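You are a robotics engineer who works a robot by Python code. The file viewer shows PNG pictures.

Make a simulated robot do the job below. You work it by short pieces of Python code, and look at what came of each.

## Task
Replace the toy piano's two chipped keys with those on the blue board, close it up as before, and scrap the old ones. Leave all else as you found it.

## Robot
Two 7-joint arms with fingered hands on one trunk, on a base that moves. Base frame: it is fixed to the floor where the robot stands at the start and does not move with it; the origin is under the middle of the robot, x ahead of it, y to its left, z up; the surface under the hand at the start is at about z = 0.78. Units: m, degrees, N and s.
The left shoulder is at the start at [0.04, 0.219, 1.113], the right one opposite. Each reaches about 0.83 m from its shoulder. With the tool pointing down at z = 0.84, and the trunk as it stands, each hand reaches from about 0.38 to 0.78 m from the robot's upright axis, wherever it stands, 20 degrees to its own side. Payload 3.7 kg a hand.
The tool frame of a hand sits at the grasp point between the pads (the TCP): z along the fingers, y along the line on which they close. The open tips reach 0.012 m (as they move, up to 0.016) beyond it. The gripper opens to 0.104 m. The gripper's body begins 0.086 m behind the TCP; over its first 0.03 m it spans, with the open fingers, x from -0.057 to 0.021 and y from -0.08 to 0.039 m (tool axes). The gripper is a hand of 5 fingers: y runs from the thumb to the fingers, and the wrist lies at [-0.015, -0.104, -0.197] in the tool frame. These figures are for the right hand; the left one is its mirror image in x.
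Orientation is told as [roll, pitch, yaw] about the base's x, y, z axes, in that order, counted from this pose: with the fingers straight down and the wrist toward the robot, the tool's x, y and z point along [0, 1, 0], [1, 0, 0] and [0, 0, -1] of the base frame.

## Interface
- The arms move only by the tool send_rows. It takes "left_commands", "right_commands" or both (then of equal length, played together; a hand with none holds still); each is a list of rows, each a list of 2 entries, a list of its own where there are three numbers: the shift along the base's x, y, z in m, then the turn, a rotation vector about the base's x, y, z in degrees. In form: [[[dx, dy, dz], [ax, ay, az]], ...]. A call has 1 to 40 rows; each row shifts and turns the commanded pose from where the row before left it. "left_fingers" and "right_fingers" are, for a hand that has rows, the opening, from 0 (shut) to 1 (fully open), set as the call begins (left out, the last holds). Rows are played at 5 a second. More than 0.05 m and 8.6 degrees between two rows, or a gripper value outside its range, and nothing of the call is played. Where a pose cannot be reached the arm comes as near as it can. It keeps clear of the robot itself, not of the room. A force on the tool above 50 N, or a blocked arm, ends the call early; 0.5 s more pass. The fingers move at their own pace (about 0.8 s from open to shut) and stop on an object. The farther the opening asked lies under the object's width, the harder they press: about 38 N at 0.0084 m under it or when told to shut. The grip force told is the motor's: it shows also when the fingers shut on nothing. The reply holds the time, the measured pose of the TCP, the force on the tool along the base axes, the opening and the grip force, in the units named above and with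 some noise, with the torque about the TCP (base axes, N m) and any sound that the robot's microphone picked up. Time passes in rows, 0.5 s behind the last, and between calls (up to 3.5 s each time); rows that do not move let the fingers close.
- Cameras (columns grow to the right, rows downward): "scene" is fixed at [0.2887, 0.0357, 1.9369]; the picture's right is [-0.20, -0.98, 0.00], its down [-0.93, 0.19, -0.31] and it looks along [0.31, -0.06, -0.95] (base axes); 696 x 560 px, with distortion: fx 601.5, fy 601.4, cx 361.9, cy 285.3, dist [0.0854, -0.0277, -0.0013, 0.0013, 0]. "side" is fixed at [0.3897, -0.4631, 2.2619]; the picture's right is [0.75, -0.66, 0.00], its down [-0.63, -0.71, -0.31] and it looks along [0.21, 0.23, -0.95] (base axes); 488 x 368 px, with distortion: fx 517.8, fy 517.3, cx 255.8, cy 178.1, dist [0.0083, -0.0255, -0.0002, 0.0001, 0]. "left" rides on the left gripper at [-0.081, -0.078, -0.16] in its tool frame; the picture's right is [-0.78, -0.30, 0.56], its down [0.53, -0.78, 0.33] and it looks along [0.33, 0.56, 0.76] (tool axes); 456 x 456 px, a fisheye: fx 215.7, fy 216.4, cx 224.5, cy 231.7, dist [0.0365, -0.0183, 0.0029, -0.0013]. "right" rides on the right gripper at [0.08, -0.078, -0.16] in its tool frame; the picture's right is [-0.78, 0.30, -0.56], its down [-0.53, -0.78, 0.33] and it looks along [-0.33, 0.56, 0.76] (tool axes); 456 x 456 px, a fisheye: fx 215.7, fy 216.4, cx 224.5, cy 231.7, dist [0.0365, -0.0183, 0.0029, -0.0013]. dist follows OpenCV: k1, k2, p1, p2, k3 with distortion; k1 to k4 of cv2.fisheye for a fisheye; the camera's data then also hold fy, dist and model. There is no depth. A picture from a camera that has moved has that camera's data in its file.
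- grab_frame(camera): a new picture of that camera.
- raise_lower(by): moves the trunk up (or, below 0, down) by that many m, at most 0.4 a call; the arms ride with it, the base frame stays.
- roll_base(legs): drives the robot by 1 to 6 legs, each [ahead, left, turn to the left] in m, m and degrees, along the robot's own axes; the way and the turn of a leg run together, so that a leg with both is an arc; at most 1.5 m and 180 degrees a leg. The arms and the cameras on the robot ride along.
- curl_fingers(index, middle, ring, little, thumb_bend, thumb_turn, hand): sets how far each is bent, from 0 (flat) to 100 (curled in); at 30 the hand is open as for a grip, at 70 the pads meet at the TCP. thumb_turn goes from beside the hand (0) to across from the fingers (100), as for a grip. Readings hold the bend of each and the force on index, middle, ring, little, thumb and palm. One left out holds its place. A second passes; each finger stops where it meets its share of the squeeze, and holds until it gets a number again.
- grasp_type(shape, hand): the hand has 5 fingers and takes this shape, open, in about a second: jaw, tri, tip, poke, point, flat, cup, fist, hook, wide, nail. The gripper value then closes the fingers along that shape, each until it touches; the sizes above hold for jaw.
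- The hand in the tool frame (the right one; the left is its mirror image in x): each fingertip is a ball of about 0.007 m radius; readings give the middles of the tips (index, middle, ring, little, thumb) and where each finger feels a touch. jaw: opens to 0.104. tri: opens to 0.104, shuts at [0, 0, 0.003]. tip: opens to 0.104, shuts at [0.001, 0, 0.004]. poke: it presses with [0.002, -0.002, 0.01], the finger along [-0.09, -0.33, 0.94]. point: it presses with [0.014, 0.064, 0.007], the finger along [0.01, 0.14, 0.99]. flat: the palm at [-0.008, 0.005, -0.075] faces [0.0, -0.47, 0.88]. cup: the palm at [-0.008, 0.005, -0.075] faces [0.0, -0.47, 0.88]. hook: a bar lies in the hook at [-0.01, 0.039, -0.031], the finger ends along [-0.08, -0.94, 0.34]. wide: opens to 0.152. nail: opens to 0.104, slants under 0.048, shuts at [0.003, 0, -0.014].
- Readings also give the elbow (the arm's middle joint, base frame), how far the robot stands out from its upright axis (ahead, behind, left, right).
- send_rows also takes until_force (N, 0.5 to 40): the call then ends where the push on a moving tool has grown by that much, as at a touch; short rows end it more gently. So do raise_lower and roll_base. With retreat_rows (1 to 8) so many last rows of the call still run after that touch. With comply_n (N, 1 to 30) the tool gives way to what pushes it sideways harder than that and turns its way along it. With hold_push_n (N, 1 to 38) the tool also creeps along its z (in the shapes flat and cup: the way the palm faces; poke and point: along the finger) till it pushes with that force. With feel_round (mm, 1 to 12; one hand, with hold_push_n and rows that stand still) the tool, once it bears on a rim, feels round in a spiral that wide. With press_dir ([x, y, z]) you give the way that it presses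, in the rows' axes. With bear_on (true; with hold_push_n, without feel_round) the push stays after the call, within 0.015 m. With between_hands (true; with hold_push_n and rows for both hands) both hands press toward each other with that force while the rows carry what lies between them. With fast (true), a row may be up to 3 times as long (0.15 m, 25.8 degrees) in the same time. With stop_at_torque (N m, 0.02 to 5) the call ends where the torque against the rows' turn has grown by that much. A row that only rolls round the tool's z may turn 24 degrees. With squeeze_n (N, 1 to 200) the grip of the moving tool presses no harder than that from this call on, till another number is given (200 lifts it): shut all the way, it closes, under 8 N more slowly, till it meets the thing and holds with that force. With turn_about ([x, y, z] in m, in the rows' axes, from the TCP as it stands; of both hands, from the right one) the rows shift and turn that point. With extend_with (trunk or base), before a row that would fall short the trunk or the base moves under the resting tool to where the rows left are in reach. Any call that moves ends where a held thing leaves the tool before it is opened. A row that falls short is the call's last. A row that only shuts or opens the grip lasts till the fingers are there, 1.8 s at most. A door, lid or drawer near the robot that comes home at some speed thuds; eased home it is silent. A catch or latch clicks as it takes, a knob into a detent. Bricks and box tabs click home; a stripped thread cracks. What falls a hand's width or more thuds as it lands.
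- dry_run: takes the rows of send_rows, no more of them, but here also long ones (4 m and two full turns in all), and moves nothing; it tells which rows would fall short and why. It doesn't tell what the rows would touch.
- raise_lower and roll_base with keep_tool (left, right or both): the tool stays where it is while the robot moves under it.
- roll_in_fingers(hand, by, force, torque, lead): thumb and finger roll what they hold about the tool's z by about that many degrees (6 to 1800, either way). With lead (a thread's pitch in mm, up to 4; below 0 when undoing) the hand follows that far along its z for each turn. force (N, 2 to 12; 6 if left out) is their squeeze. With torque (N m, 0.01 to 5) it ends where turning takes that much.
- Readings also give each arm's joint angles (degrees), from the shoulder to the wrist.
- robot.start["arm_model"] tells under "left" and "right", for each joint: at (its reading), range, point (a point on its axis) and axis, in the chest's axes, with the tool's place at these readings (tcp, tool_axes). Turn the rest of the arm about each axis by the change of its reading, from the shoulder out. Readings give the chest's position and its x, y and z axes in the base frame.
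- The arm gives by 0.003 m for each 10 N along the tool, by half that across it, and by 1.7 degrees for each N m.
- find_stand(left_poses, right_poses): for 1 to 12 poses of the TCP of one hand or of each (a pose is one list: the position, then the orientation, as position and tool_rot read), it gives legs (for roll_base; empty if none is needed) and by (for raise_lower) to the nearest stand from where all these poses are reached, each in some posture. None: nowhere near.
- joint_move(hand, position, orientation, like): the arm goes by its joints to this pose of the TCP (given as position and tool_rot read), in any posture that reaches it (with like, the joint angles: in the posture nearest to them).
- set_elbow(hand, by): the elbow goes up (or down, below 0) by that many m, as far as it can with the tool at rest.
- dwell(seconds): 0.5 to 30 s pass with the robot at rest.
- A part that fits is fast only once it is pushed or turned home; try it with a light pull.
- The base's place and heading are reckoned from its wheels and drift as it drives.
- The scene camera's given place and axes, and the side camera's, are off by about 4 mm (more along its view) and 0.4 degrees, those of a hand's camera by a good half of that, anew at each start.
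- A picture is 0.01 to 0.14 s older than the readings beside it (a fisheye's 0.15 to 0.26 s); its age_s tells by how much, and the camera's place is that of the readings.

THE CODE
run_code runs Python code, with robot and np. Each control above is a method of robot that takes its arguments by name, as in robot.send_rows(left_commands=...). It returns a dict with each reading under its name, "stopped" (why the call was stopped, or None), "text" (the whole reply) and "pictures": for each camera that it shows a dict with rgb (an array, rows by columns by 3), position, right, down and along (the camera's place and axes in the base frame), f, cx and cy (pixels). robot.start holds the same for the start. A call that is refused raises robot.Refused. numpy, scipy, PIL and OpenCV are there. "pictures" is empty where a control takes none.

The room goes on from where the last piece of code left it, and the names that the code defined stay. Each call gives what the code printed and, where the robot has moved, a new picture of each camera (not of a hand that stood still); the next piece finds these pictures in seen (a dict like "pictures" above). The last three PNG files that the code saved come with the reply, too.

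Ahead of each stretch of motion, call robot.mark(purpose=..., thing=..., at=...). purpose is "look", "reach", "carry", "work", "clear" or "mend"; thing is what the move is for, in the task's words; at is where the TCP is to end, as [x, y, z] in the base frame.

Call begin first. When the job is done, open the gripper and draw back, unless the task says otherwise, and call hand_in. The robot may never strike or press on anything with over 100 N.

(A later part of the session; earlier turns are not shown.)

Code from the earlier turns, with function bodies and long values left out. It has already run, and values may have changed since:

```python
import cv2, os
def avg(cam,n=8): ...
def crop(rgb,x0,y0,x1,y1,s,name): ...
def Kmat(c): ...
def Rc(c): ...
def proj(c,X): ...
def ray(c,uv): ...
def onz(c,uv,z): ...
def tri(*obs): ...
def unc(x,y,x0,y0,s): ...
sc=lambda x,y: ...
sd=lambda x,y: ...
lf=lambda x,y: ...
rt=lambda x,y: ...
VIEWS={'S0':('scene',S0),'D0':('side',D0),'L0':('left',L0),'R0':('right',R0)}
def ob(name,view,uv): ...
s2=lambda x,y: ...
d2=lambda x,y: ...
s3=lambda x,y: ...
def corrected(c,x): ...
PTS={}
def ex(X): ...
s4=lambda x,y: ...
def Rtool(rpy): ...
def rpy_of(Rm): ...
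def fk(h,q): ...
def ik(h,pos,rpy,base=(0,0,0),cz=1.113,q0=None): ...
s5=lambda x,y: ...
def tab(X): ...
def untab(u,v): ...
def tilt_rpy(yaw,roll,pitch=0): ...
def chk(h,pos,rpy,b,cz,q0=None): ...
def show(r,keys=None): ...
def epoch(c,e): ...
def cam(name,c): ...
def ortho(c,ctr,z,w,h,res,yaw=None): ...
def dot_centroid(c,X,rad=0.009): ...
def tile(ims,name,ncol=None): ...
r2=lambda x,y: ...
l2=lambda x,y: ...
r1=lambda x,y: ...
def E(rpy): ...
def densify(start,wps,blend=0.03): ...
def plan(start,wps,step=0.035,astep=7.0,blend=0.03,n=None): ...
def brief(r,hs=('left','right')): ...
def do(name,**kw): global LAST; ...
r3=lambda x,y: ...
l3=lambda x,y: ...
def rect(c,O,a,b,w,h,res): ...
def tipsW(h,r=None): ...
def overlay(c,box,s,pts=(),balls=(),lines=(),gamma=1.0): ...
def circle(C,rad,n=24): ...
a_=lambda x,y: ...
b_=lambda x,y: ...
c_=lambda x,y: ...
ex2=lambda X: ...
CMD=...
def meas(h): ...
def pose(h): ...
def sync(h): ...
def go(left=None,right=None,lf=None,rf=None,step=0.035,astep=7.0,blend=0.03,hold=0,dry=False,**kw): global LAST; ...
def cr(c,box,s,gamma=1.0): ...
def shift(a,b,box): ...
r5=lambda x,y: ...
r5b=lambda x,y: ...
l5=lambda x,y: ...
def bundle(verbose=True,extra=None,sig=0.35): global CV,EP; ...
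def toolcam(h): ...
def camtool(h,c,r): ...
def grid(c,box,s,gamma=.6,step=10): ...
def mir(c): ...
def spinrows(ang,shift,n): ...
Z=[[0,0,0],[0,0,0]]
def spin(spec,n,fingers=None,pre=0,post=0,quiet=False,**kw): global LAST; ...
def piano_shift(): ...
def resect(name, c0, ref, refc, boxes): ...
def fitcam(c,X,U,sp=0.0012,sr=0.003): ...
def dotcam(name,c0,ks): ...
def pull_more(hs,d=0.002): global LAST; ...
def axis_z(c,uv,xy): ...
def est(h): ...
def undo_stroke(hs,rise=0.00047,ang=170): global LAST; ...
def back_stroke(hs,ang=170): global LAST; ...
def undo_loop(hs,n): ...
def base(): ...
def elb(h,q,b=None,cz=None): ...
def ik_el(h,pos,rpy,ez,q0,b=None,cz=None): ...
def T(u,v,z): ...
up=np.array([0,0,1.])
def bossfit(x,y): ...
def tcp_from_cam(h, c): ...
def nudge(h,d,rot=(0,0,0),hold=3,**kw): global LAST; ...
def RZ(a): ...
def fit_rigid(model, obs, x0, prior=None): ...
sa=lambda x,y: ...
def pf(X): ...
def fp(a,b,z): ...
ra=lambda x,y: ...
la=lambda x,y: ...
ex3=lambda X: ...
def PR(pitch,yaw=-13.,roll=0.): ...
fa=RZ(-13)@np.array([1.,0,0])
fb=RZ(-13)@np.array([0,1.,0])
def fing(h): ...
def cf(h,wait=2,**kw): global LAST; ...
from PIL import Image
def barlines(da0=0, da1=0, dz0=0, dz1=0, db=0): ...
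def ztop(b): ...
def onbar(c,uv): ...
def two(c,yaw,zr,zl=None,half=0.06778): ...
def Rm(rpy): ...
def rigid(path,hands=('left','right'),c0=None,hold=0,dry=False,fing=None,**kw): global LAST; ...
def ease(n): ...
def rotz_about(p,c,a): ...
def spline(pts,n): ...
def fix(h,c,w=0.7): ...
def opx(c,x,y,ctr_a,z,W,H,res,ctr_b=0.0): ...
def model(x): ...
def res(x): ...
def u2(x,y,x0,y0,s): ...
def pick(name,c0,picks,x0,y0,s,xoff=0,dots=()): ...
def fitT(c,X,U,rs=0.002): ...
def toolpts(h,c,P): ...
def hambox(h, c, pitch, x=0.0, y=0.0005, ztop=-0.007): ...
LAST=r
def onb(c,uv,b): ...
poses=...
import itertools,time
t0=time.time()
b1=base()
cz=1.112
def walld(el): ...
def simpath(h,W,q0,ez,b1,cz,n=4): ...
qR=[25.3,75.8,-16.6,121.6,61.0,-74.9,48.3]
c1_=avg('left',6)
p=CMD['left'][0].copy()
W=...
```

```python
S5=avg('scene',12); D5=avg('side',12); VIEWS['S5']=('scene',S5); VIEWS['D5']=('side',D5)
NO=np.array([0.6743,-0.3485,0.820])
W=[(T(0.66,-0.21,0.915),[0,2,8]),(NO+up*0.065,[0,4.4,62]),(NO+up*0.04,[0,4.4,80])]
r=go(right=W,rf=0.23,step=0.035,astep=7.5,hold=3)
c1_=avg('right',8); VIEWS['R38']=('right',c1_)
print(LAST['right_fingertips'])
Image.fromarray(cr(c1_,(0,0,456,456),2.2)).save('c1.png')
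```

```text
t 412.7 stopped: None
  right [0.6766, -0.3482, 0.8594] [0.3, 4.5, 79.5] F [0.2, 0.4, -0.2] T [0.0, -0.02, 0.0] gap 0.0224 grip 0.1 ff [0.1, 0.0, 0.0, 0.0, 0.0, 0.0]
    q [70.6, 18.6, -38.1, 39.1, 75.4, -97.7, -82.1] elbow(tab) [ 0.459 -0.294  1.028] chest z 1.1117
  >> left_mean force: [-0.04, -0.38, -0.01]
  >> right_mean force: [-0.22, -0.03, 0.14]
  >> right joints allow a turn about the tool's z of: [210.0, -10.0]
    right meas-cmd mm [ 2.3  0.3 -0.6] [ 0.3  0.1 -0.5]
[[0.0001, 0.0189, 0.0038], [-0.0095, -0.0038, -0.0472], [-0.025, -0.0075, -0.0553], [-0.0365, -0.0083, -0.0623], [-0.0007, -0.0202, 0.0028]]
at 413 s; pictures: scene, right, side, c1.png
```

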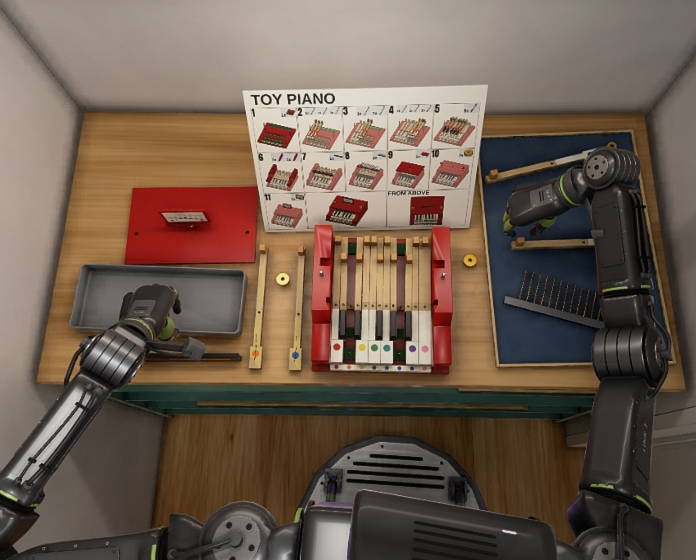

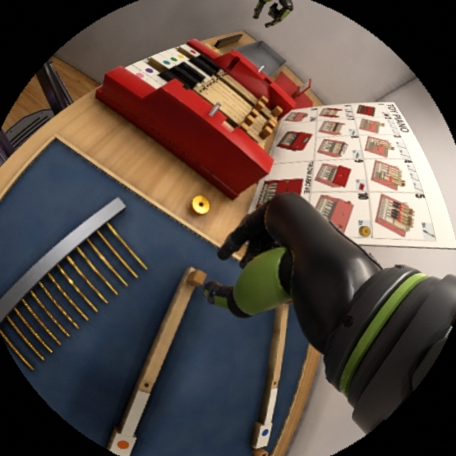

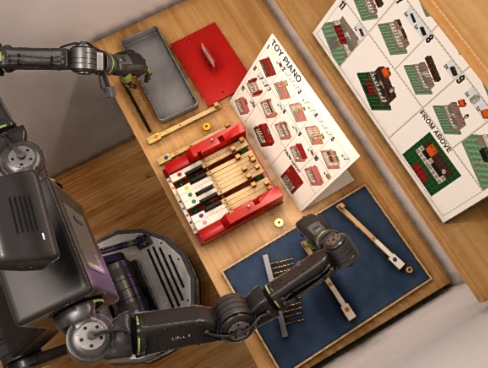

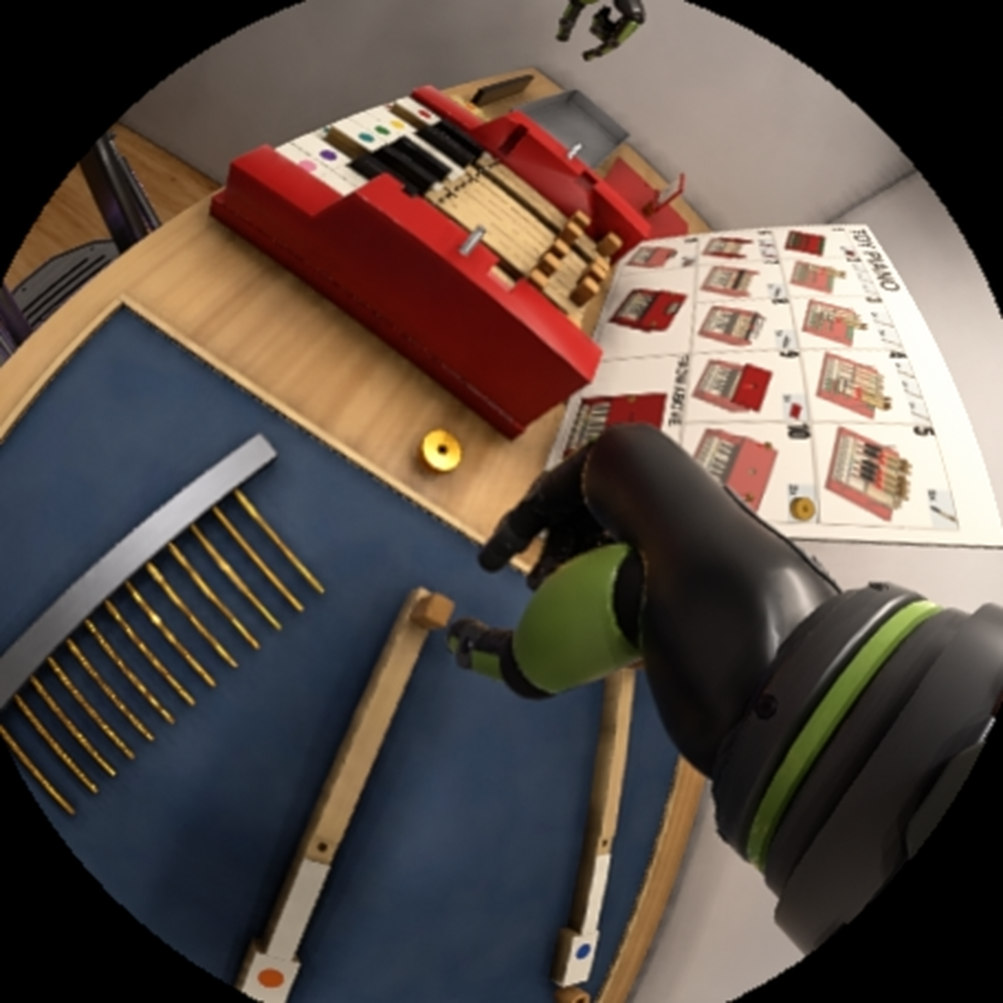

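```python
V=[cam('right',VIEWS[k][1]) for k in ('R16','R18','R38')]
ims=[];BX={}
for j,k in enumerate(('noHam','noHole','noDot')):
    row=[]
    for i,c in enumerate(V):
        u=np.ravel(proj(c,PTS[k])); x0,y0=int(u[0])-15,min(int(u[1])-15,426); BX[i,k]=(x0,y0)
        row.append(overlay(c,(x0,y0,x0+30,y0+30),14,pts=[PTS[k]],gamma=0.7))
    ims.append(np.hstack(row))
Image.fromarray(np.vstack(ims)).save('c1.png'); print(BX)
```

```text
{(0, 'noHam'): (100, 74), (1, 'noHam'): (102, 140), (2, 'noHam'): (186, 257), (0, 'noHole'): (199, 113), (1, 'noHole'): (172, 172), (2, 'noHole'): (132, 366), (0, 'noDot'): (256, 132), (1, 'noDot'): (214, 187), (2, 'noDot'): (108, 426)}
at 413 s; pictures: c1.png
```

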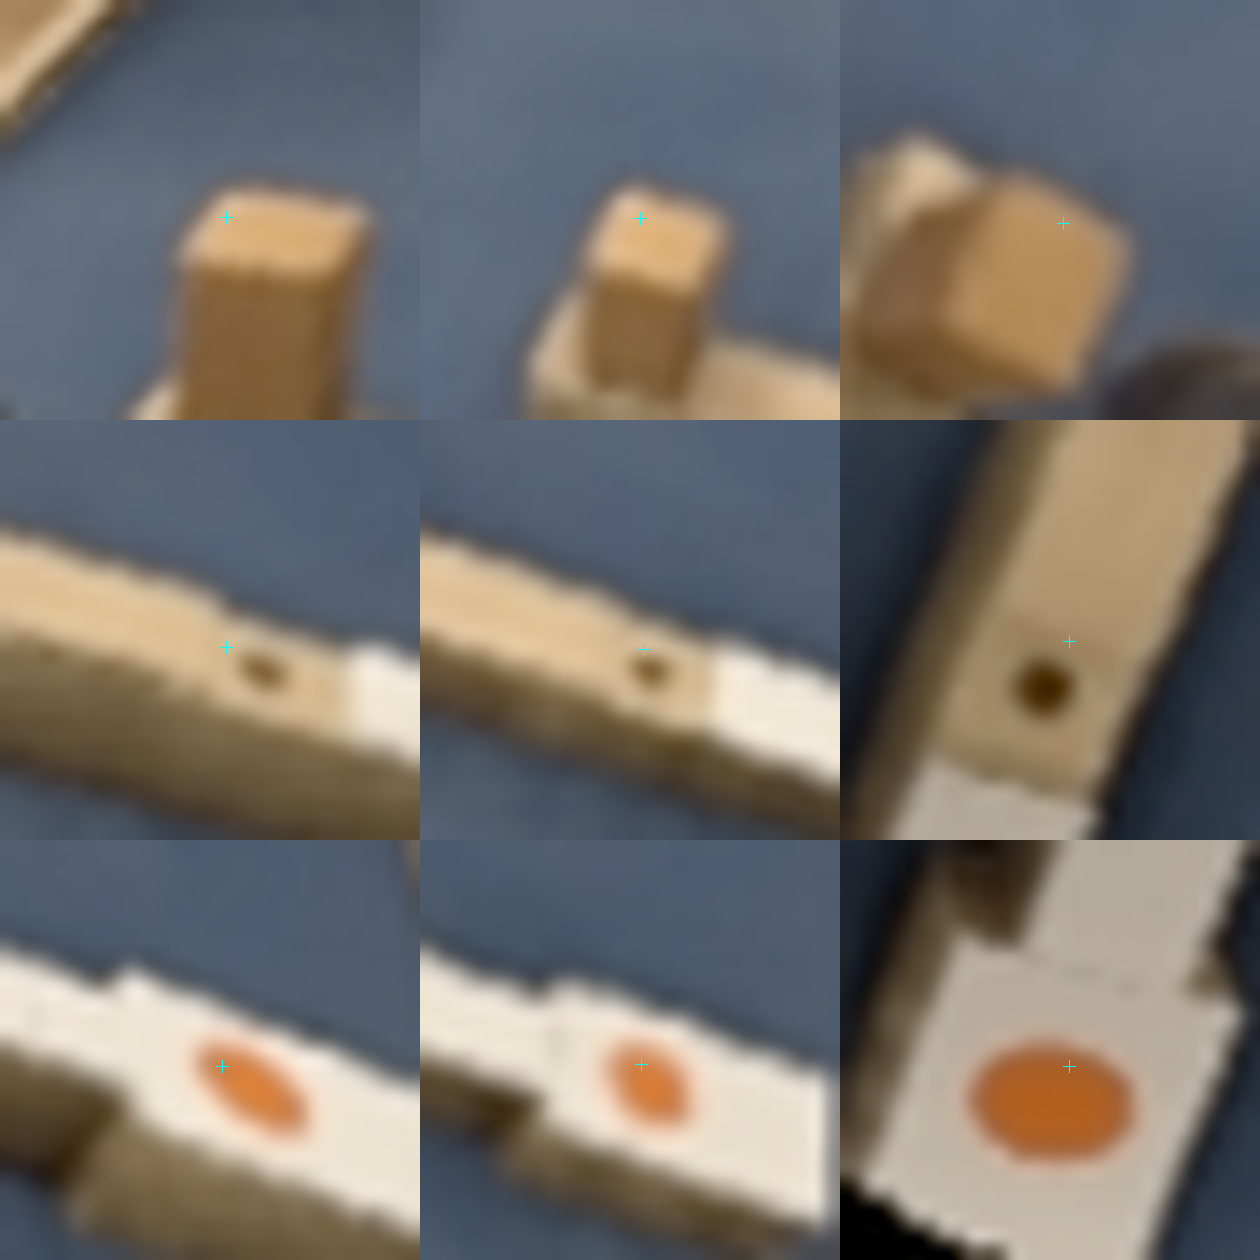

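```python
pk={'noHam':[(276,233),(657-420,238),(1035-840,282)],'noHole':[(262,672-420),(650-420,672-420),(1043-840,688-420)],'noDot':[(251,1090-840),(649-420,1084-840),(1051-840,1101-840)]}
NOm={}
for k,v in pk.items():
    r=tri(*[(V[i],unc(*v[i],*BX[i,k],14)) for i in range(3)]); NOm[k]=r[0]; print(k,np.round(r[0],4),r[1],np.round(r[0]-PTS[k],4))
    NOm[k+'z']=onz(V[2],unc(*v[2],*BX[2,k],14),r[0][2])
pt,ot=tcp_from_cam('right',V[2]); print(pt,ot,meas('right'),CMD['right'])
d=NOm['noHamz']-NOm['noHolez']; print(np.degrees(np.arctan2(d[1],d[0])),np.linalg.norm(d[:2]),d[2]); d=NOm['noHamz']-NOm['noDotz']; print(np.degrees(np.arctan2(d[1],d[0])),np.linalg.norm(d[:2]))
print(NOm['noHamz']-pt)
```

```text
noHam [ 0.6736 -0.3524  0.826 ] [array([-0.5,  0.3]), array([ 1.1, -0.2]), array([ 0.1, -0.7])] [-0.0007 -0.0039 -0.0012]
noHole [ 0.6512 -0.4778  0.8035] [array([-0.3,  0.1]), array([ 1.1, -0.3]), array([-0.2, -1.1])] [-0.0013 -0.0033 -0.0013]
noDot [ 0.637  -0.5582  0.8052] [array([-0.2,  0. ]), array([ 0.8, -0.2]), array([-0.3, -0.9])] [-0.0012 -0.0034 -0.0011]
[ 0.6766 -0.3482  0.8598] [ 0.2207  4.6677 79.5293] (array([ 0.6766, -0.3482,  0.8594]), array([ 0.3,  4.5, 79.5])) [array([ 0.6743, -0.3485,  0.86  ]), array([ 0. ,  4.4, 80. ])]
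80.0770007405306 0.127782854456277 0.022501526451272014
80.03133350871589 0.209572314009063
[-0.003  -0.005  -0.0337]
at 413 s; pictures: none, as the robot has not moved
```

```python
def hambox(h,c,pitch,x=0.0,y=0.0,ztop=-0.007):
    t=np.radians(pitch)
    def tp(dx,dy,dz): return [x+dx, dy*np.cos(t)+dz*np.sin(t), -dy*np.sin(t)+dz*np.cos(t)]
    sg=1 if h=='left' else -1
    top=[tp(sg*sx*0.0055,y+sy*0.006,ztop) for sx,sy in ((-1,-1),(1,-1),(1,1),(-1,1))]
    bot=[tp(sg*sx*0.0055,y+sy*0.006,ztop+0.022) for sx,sy in ((-1,-1),(1,-1),(1,1),(-1,1))]
    W=toolpts(h,c,top+bot)
    return [(W[i],W[(i+1)%4]) for i in range(4)]+[(W[0],W[4]),(W[3],W[7]),(W[4],W[7]),(W[1],W[5]),(W[4],W[5])]
def softgrip(h,n1=4,n2=18):
    global LAST
    r=robot.send_rows(**{h+'_commands':[Z]*6,h+'_fingers':0},squeeze_n=n1); LAST=r; brief(r,[h])
    ft=np.array(r[h+'_fingertips']); ff=r[h+'_finger forces']; print(ft[[0,4]].tolist())
    ok=abs(ft[0,0]-ft[4,0])<0.002 and abs(ft[0,0])<0.0025 and ft[0,1]-ft[4,1]>0.022 and min(ff[0],ff[4])>2
    if ok:
        r=robot.send_rows(**{h+'_commands':[Z]*3,h+'_fingers':0},squeeze_n=n2); LAST=r; brief(r,[h])
        ft=np.array(r[h+'_fingertips']); print(ft[[0,4]].tolist())
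        ok=abs(ft[0,0]-ft[4,0])<0.0028 and ft[0,1]-ft[4,1]>0.02
    return ok
g=CMD['right'][0]+np.array([-0.0031,-0.0037,-0.0402])
r=go(right=[(g+up*0.02,[0,4.4,80.5]),(g,[0,4.4,80.5])],step=0.009,blend=0.004,hold=3)
c0_=avg('right',6); c=cam('right',c0_); a=overlay(c,(185,235,255,305),11,lines=hambox('right',c,4.4),gamma=0.6)
Image.fromarray(a).save('c1.png')
```

```text
t 414.8 stopped: None
  right [0.6721, -0.3529, 0.8182] [0.4, 4.6, 80.0] F [0.3, 1.1, 0.0] T [0.02, -0.01, -0.03] gap 0.0224 grip 0.1 ff [0.0, 0.0, 0.0, 0.1, 0.1, 0.1]
    q [67.6, 18.2, -38.3, 36.7, 74.5, -94.7, -86.2] elbow(tab) [ 0.456 -0.292  1.012] chest z 1.1117
  >> left_mean force: [0.25, -0.35, 0.07]
  >> right_mean force: [-0.08, 0.23, -0.1]
  >> right joints allow a turn about the tool's z of: [210.0, -10.0]
    right meas-cmd mm [ 0.9 -0.7 -1.6] [ 0.4  0.2 -0.5]
at 415 s; pictures: scene, right, side, c1.png
```

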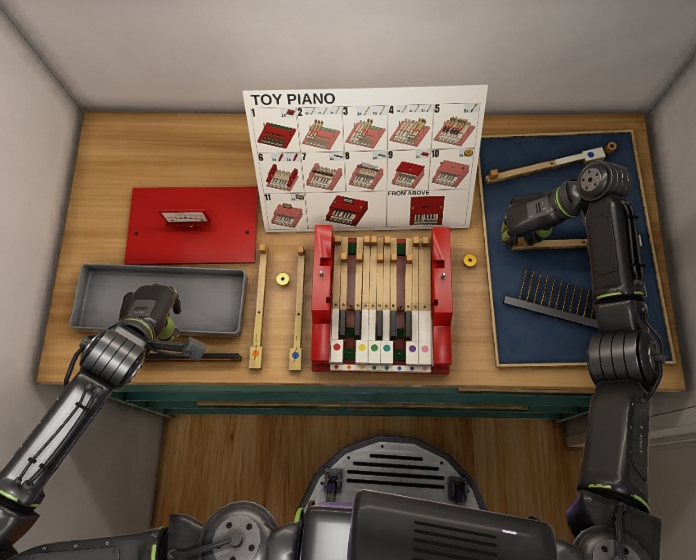

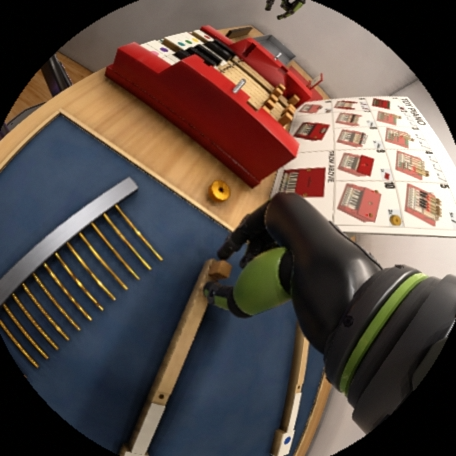

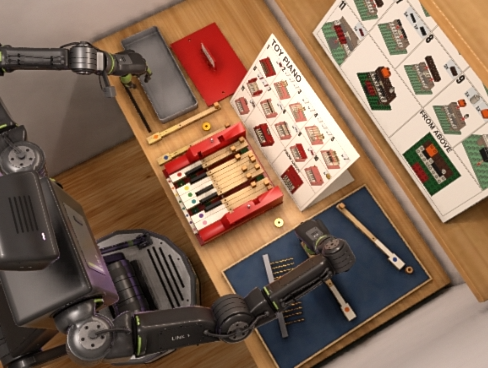

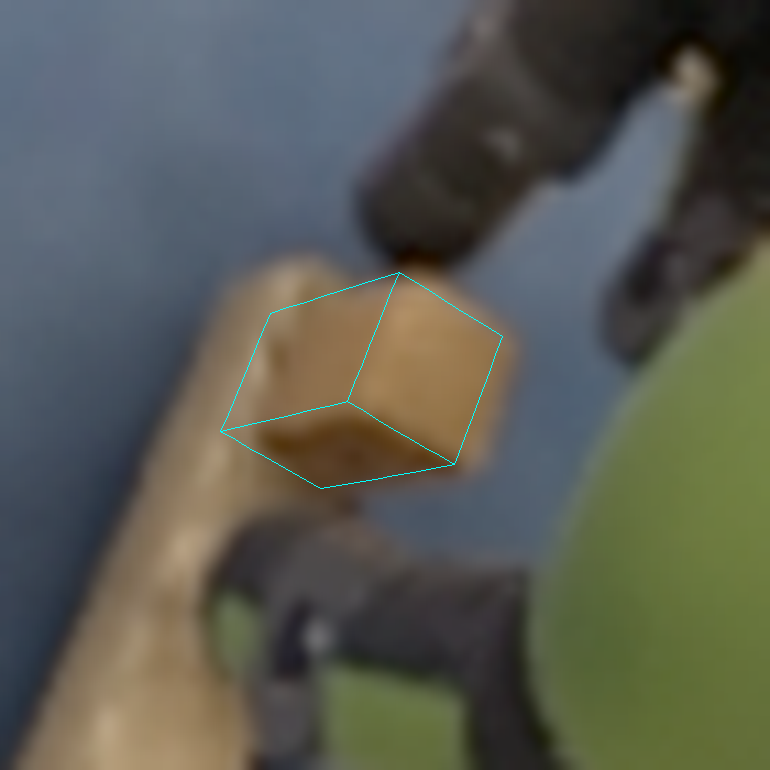

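```python
r=go(right=[(CMD['right'][0]+[0.0009,0.0,0.0005],CMD['right'][1])],hold=1)
ok=softgrip('right')
c1_=avg('right',6); VIEWS['R39']=('right',c1_); c=cam('right',c1_); a=overlay(c,(185,235,255,305),11,lines=hambox('right',c,4.4),gamma=0.6)
if ok:
    robot.mark(purpose='carry',thing='spare orange key',at=fp(0.083,0.0586,0.843).tolist())
    p=CMD['right'][0].copy()
    r=go(right=[(p+up*0.02,CMD['right'][1]),(p+up*0.05,CMD['right'][1])],step=0.008,hold=3)
    print(np.array(LAST['right_fingertips'])[[0,4]])
c2_=avg('right',6); VIEWS['R40']=('right',c2_)
Image.fromarray(np.hstack([a,cr(c1_,(100,236,250,456),3.5),cr(c2_,(100,236,250,456),3.5)])).save('c1.png')
```

```text
t 415.3 stopped: None
  right [0.6725, -0.3543, 0.8187] [0.3, 4.7, 80.0] F [-0.2, -0.2, 0.2] T [0.02, 0.0, 0.03] gap 0.0224 grip 0.0 ff [0.0, 0.1, 0.0, 0.1, 0.0, 0.0]
    q [68.0, 18.0, -38.3, 35.9, 74.5, -94.7, -86.7] elbow(tab) [ 0.456 -0.29   1.012] chest z 1.1117
  >> right joints allow a turn about the tool's z of: [210.0, -10.0]
    right meas-cmd mm [ 0.4 -2.1 -1.6] [ 0.3  0.3 -0.5]
t 417.3 stopped: None
  right [0.6726, -0.3541, 0.8191] [0.3, 4.7, 80.0] F [-1.3, 0.3, -0.5] T [-0.01, -0.01, -0.02] gap 0.0093 grip 3.7 ff [3.9, 0.0, 0.1, 0.0, 3.9, 0.0]
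    q [68.0, 18.0, -38.3, 36.0, 74.5, -94.7, -86.5] elbow(tab) [ 0.456 -0.29   1.012] chest z 1.1117
  >> left_mean force: [0.07, -0.12, 0.16]
  >> right_mean force: [-0.1, 0.12, 0.23]
  >> right_touch: [[0.0016, 0.0058, 0.0054], -, -, -, [0.0008, -0.0087, 0.0031]]
  >> right joints allow a turn about the tool's z of: [210.0, -10.0]
[[0.0011, 0.0114, 0.0044], [0.0004, -0.0136, 0.0029]]
t 418.2 stopped: None
  right [0.6726, -0.3541, 0.819] [0.3, 4.7, 80.0] F [-0.5, 0.1, 0.1] T [0.04, 0.01, -0.04] gap 0.008 grip 18.0 ff [17.2, 0.0, 0.0, 0.0, 17.2, 0.0]
    q [68.0, 18.0, -38.3, 36.0, 74.5, -94.7, -86.6] elbow(tab) [ 0.456 -0.29   1.012] chest z 1.1117
  >> left_mean force: [-0.02, -0.24, 0.1]
  >> right_mean force: [-0.02, -0.14, 0.2]
  >> right_touch: [[0.0011, 0.0067, 0.0038], -, -, -, [-0.0004, -0.008, 0.0023]]
  >> right joints allow a turn about the tool's z of: [210.0, -10.0]
[[0.0013, 0.0099, 0.0032], [0.0002, -0.0119, 0.0026]]
t 420.5 stopped: None
  right [0.6726, -0.3539, 0.8687] [0.3, 4.7, 80.0] F [-0.3, 0.1, -0.9] T [0.07, -0.02, 0.04] gap 0.008 grip 17.9 ff [17.2, 0.0, 0.1, 0.0, 17.1, 0.0]
    q [71.3, 19.0, -37.1, 39.6, 75.0, -99.5, -82.2] elbow(tab) [ 0.463 -0.301  1.029] chest z 1.1117
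  >> left_mean force: [0.38, 0.28, 0.34]
  >> right_mean force: [0.36, 0.07, 0.08]
  >> right_touch: [[0.0003, 0.0071, 0.0041], -, -, -, [0.0, -0.0086, 0.0021]]
  >> right joints allow a turn about the tool's z of: [210.0, -10.0]
    right meas-cmd mm [ 0.5 -1.7 -1.6] [ 0.3  0.3 -0.5]
[[ 0.0013  0.0099  0.0032]
 [ 0.0002 -0.0119  0.0026]]
at 421 s; pictures: scene, right, side, c1.png
```

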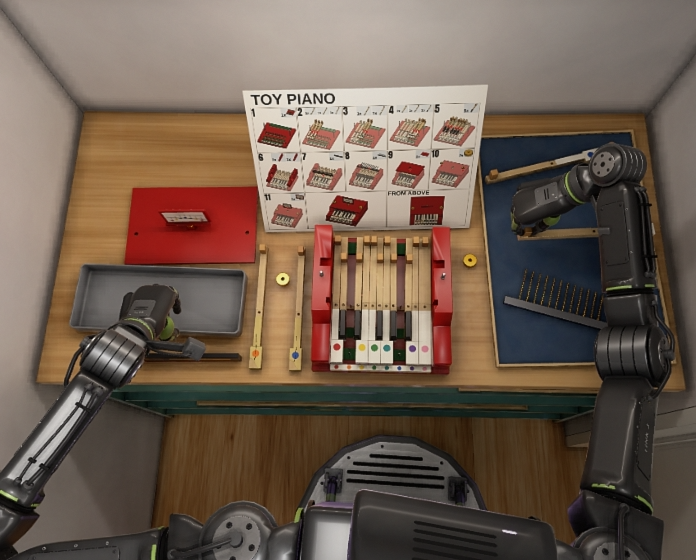

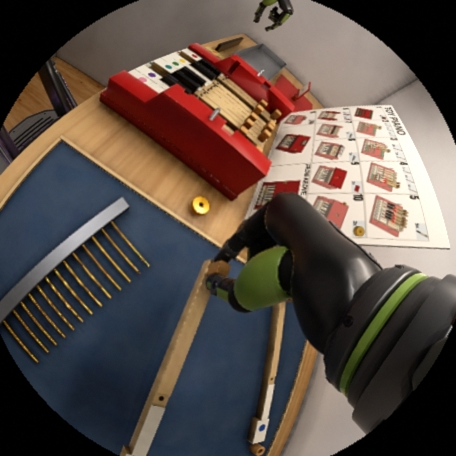

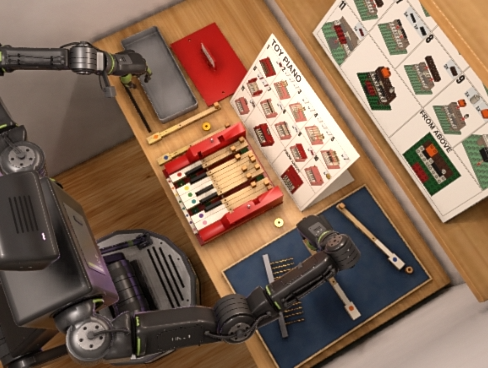

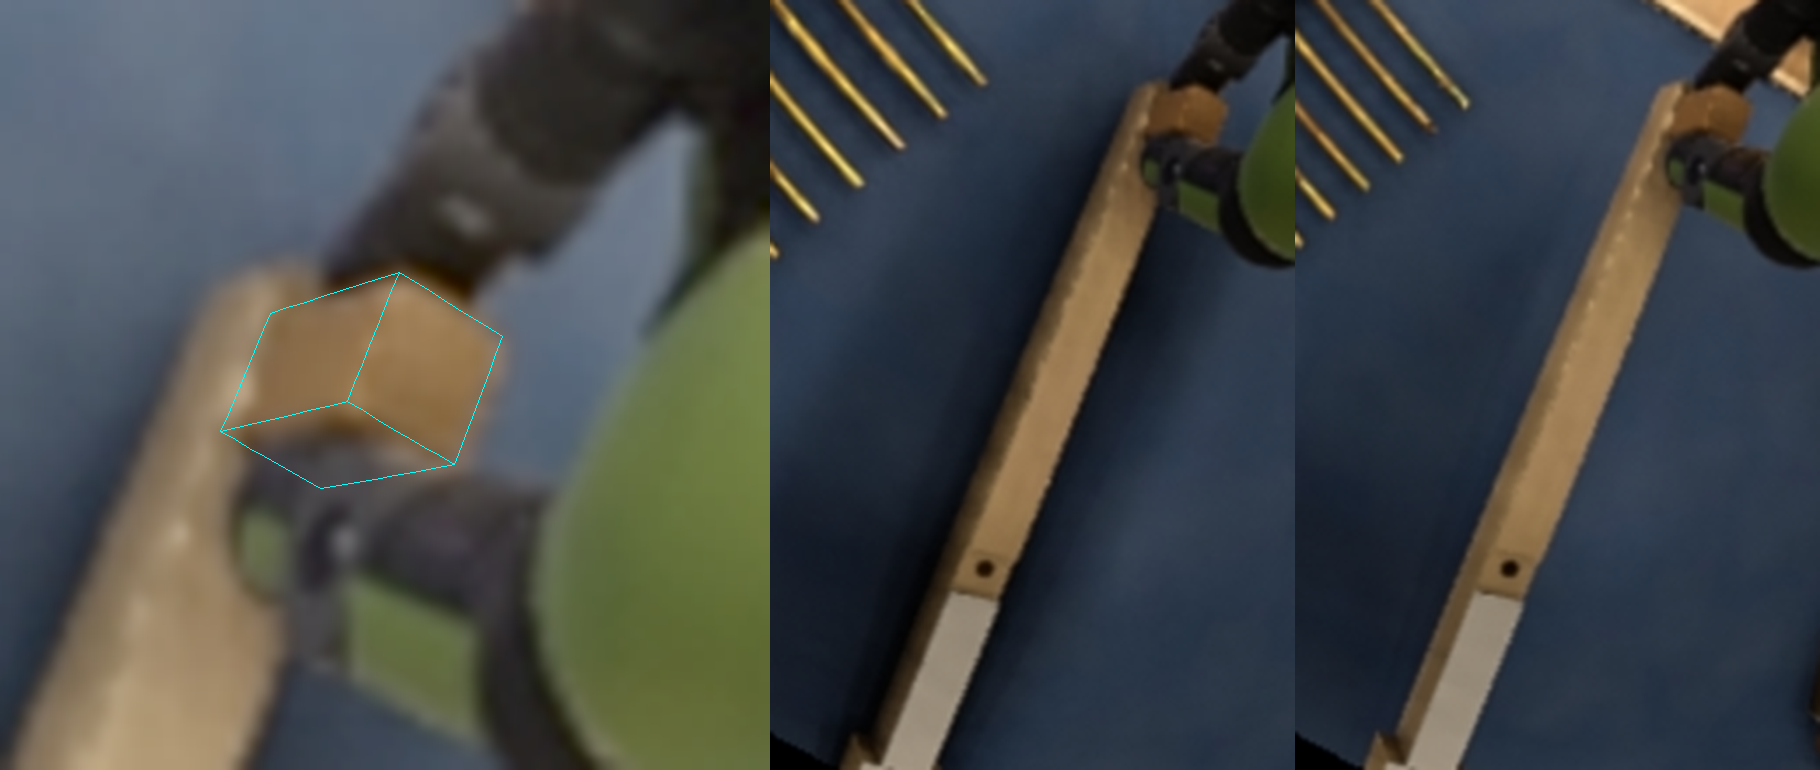

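```python
SO=fp(0.0835,0.0586,0.8432)
p=CMD['right'][0].copy()
W=[(p+up*0.05-fa*0.005,[0,4.4,72]),(T(0.715,-0.08,0.93),[0,4.4,25]),(SO+up*0.087,[0,4.4,-12.5]),(SO+up*0.05,[0,4.4,-12.5])]
r=go(right=W,dry=True,step=0.022,astep=4.5)
r=go(right=W,step=0.022,astep=4.5,hold=3)
print(np.array(LAST['right_fingertips'])[[0,4]])
c1_=avg('right',10); VIEWS['R41']=('right',c1_); D=avg('side',8); S=avg('scene',8)
Image.fromarray(cr(c1_,(0,200,300,456),3.5)).save('c2.png')
Image.fromarray(np.hstack([cr(D,(150,120,290,260),5),cr(S,(300,230,460,390),4.375)])).save('c1.png')
```

```text
25 rows every row is in reach
right fingertips at the last pose, as now bent (base frame): [[0.747, -0.03, 0.887], [0.737, -0.037, 0.95], [0.732, -0.053, 0.957], [0.729, -0.064, 0.962], [0.726, -0.026, 0.89]]
t 426.2 stopped: None
  right [0.7383, -0.0295, 0.8928] [0.0, 4.6, -12.9] F [-0.8, 0.8, 0.0] T [-0.03, -0.05, 0.0] gap 0.0079 grip 18.0 ff [17.1, 0.0, 0.0, 0.0, 17.1, 0.0]
    q [77.9, -10.0, -71.7, 57.8, 40.4, -84.2, 60.4] elbow(tab) [ 0.478 -0.132  1.053] chest z 1.1106
  >> left_mean force: [0.29, -0.18, -0.23]
  >> right_mean force: [-0.04, 0.14, -0.28]
  >> right_touch: [[0.0005, 0.007, 0.0043], -, -, -, [-0.0002, -0.0081, 0.0021]]
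  >> right joints allow a turn about the tool's z of: [30.0, -80.0]
    right meas-cmd mm [ 1.7 -2.4 -0.4] [ 0.   0.2 -0.4]
[[ 0.0013  0.0099  0.0032]
 [ 0.0002 -0.0119  0.0026]]
at 426 s; pictures: scene, right, side, c2.png, c1.png
```

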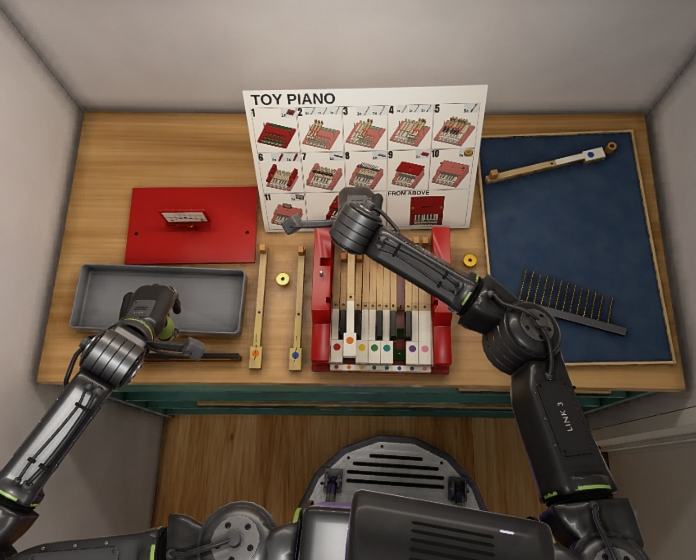

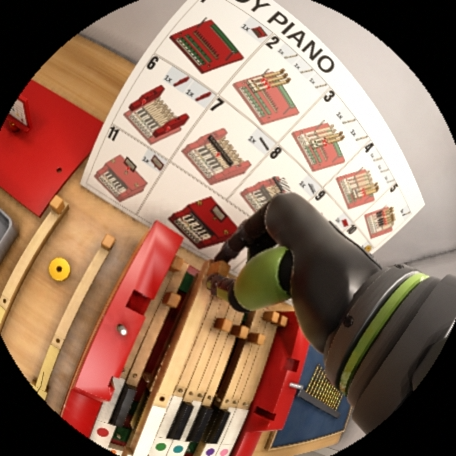

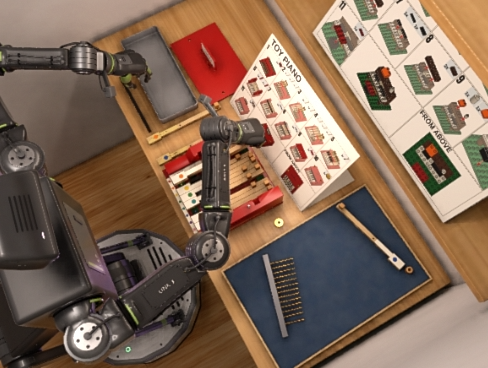

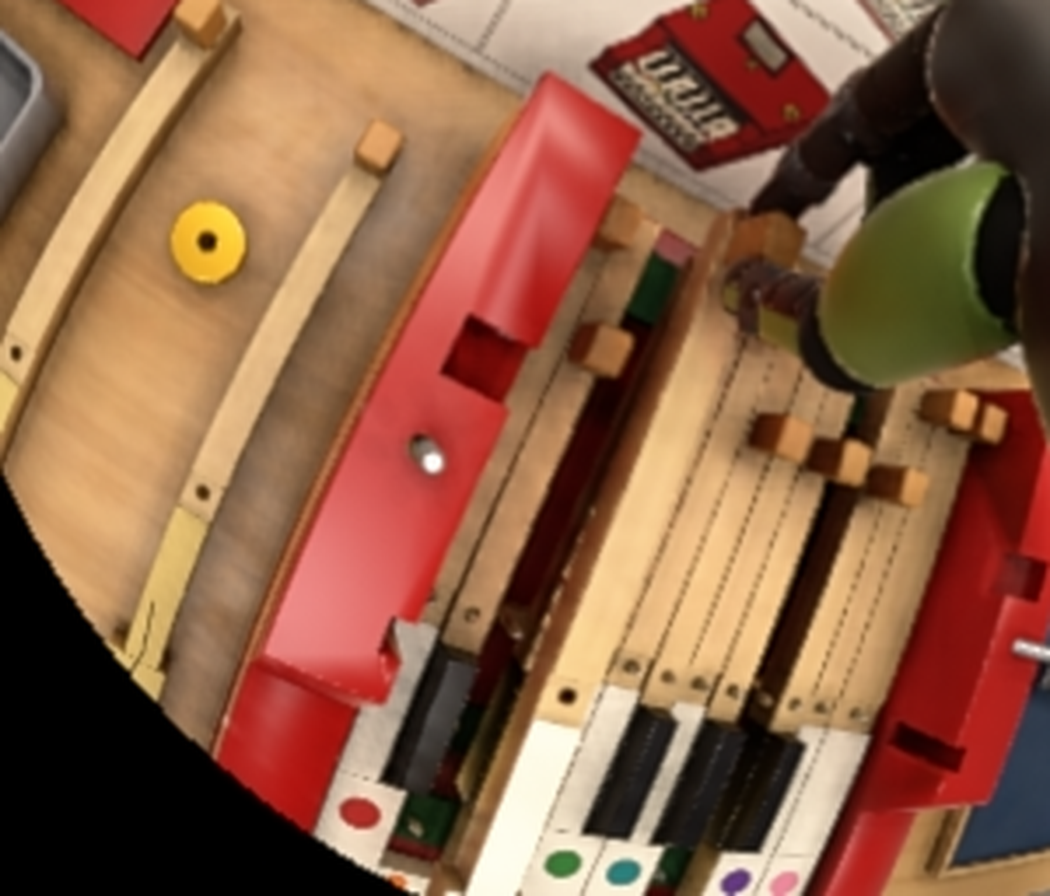

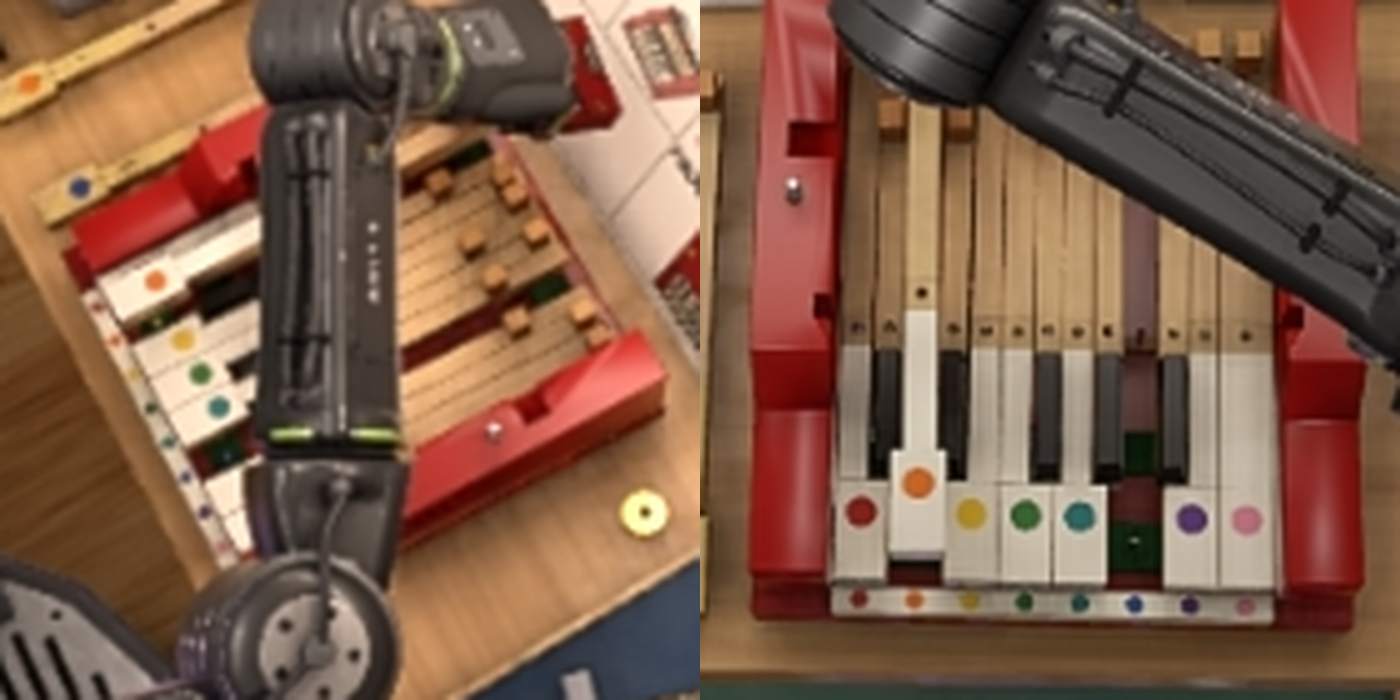

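```python
cS=cam('scene',S); cD=cam('side',D); c0_=cam('right',c1_)
pk={'hole1':(471,614),'hole5':(631,666),'hole6':(668,677),'hole7':(699,683),'hole8':(733,690),'hole10':(795,704),'hole11':(822,708),'hole12':(858,712),'studL':(432,461),'red':(360,812),'green':(563,863),'teal':(623,872),'purple':(737,881)}
X=[PTS[k] for k in pk]; U=[unc(*p,0,200,3.5) for p in pk.values()]
cR=fitT(c0_,X,U,0.002); print(cR['rms'],cR['res'].T)
pt,ot=tcp_from_cam('right',cR); print('tcp',pf(pt),ot,'read',pf(meas('right')[0]))
def keypose(cR,cS,cD,hR,hS,dS,dD,hamR):
    hole=tri((cS,hS),(cR,hR)); dot=tri((cS,dS),(cD,dD))
    pt,ot=tcp_from_cam('right',cR)
    ham=onz(cR,hamR,pt[2]+0.0072)
    print('hole',np.round(pf(hole[0]),4),hole[1],'dot',np.round(pf(dot[0]),4),dot[1],'ham',np.round(pf(ham),4))
    return pf(hole[0]),pf(dot[0]),pf(ham)
def darkc(c,uv,r=3):
    g=c['rgb'].astype(float).mean(2); u=np.array(uv,float)
    for it in range(4):
        xs=np.arange(-r*4,r*4+1)/4; gx,gy=np.meshgrid(u[0]+xs,u[1]+xs)
        v=cv2.remap(g.astype(np.float32),gx.astype(np.float32),gy.astype(np.float32),cv2.INTER_CUBIC); rr=np.hypot(gx-u[0],gy-u[1])
        bg=np.median(v[(rr>r*0.8)&(rr<=r)]); w=np.clip(bg-v-0.25*(bg-v.min()),0,None)*(rr<r*0.85)
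        u=np.array([(w*gx).sum(),(w*gy).sum()])/w.sum()
    return u
hR=darkc(cR,unc(567,695,0,200,3.5),5); hS=darkc(cS,unc(221,292,300,230,4.375),2.5); print(hR,hS,unc(567,695,0,200,3.5),unc(221,292,300,230,4.375))
kp=keypose(cR,cS,cD,hR,hS,unc(217,483,300,230,4.375),unc(155,280,150,120,5),np.array([223.6,268.3]))
print('targets hole',pf(PTS['hole2']),'neigh',pf(PTS['hole1']),pf(PTS['hole3']))
o=ortho(cam('scene',S5),fp(-0.02,0.0586,0.828),0.828,0.06,0.28,0.0002)[0]
Image.fromarray(np.rot90(o)).save('c1.png')
```

```text
0.34231590634138936 [[-0.   0.4 -0.3  0.6 -0.  -0.7 -0.4 -0.4  0.1 -0.5  0.4  0.8 -0. ]
 [-0.3  0.1 -0.5  0.2  0.3 -0.3 -0.1  0.3 -0.1  0.2  0.1  0.1  0. ]]
tcp [0.0842 0.059  0.8907] [ -0.0856   4.6853 -12.7954] read [0.0857 0.0566 0.8928]
[161.6437 398.4503] [350.2    296.4755] (161.64285714285714, 398.2142857142857) (350.12857142857143, 296.3571428571429)
hole [-0.0442  0.0571  0.879 ] [array([-0.,  0.]), array([ 0., -0.])] dot [-0.1258  0.0561  0.8823] [array([-0., -0.]), array([-0.,  0.])] ham [0.0841 0.0588 0.8979]
targets hole [-0.0447  0.0585  0.8282] neigh [-0.0447  0.0729  0.8282] [-0.0447  0.0447  0.8282]
at 426 s; pictures: c1.png
```

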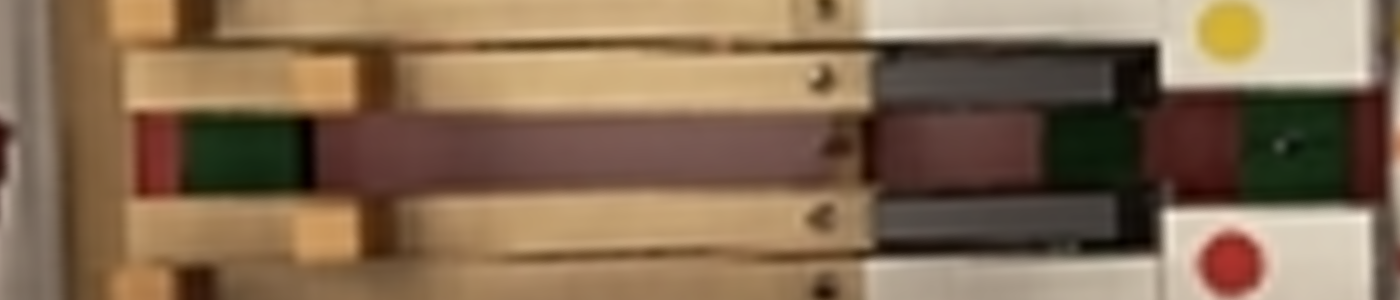

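```python
p=CMD['right'][0].copy(); o=np.array([0,3.0,-13.2])
q=p-fa*0.0009-fb*0.0001
r=go(right=[(q-up*0.008,o),(q-up*0.0275,o)],step=0.005,blend=0.003,hold=3,until_force=2.5)
c1_=avg('right',10); VIEWS['R42']=('right',c1_); D=avg('side',8); S=avg('scene',10)
Image.fromarray(cr(c1_,(50,236,300,456),4.2)).save('c2.png')
oS=ortho(cam('scene',S),fp(-0.05,0.0586,0.848),0.848,0.09,0.24,0.0002)[0]
Image.fromarray(np.hstack([oS[:1100],np.vstack([cr(D,(150,140,230,220),6.875),cr(S,(325,290,375,365),11)[:550]])])).save('c1.png')
```

```text
t 428.6 stopped: None
  right [0.7372, -0.0279, 0.8649] [-0.3, 3.1, -13.7] F [-0.1, -0.1, 0.5] T [-0.02, -0.04, 0.0] gap 0.0079 grip 18.1 ff [17.1, 0.0, 0.1, 0.1, 17.1, 0.0]
    q [81.0, -8.3, -84.4, 59.2, 47.4, -77.7, 68.6] elbow(tab) [ 0.483 -0.139  1.066] chest z 1.1108
  >> left_mean force: [-0.13, 0.21, -0.12]
  >> right_mean force: [-0.19, 0.18, -0.25]
  >> right_touch: [[0.0008, 0.0071, 0.0035], -, -, -, [0.0002, -0.008, 0.0017]]
  >> right joints allow a turn about the tool's z of: [30.0, -80.0]
    right meas-cmd mm [ 1.5 -0.9 -0.8] [-0.3  0.1 -0.5]
at 429 s; pictures: scene, right, side, c2.png, c1.png
```

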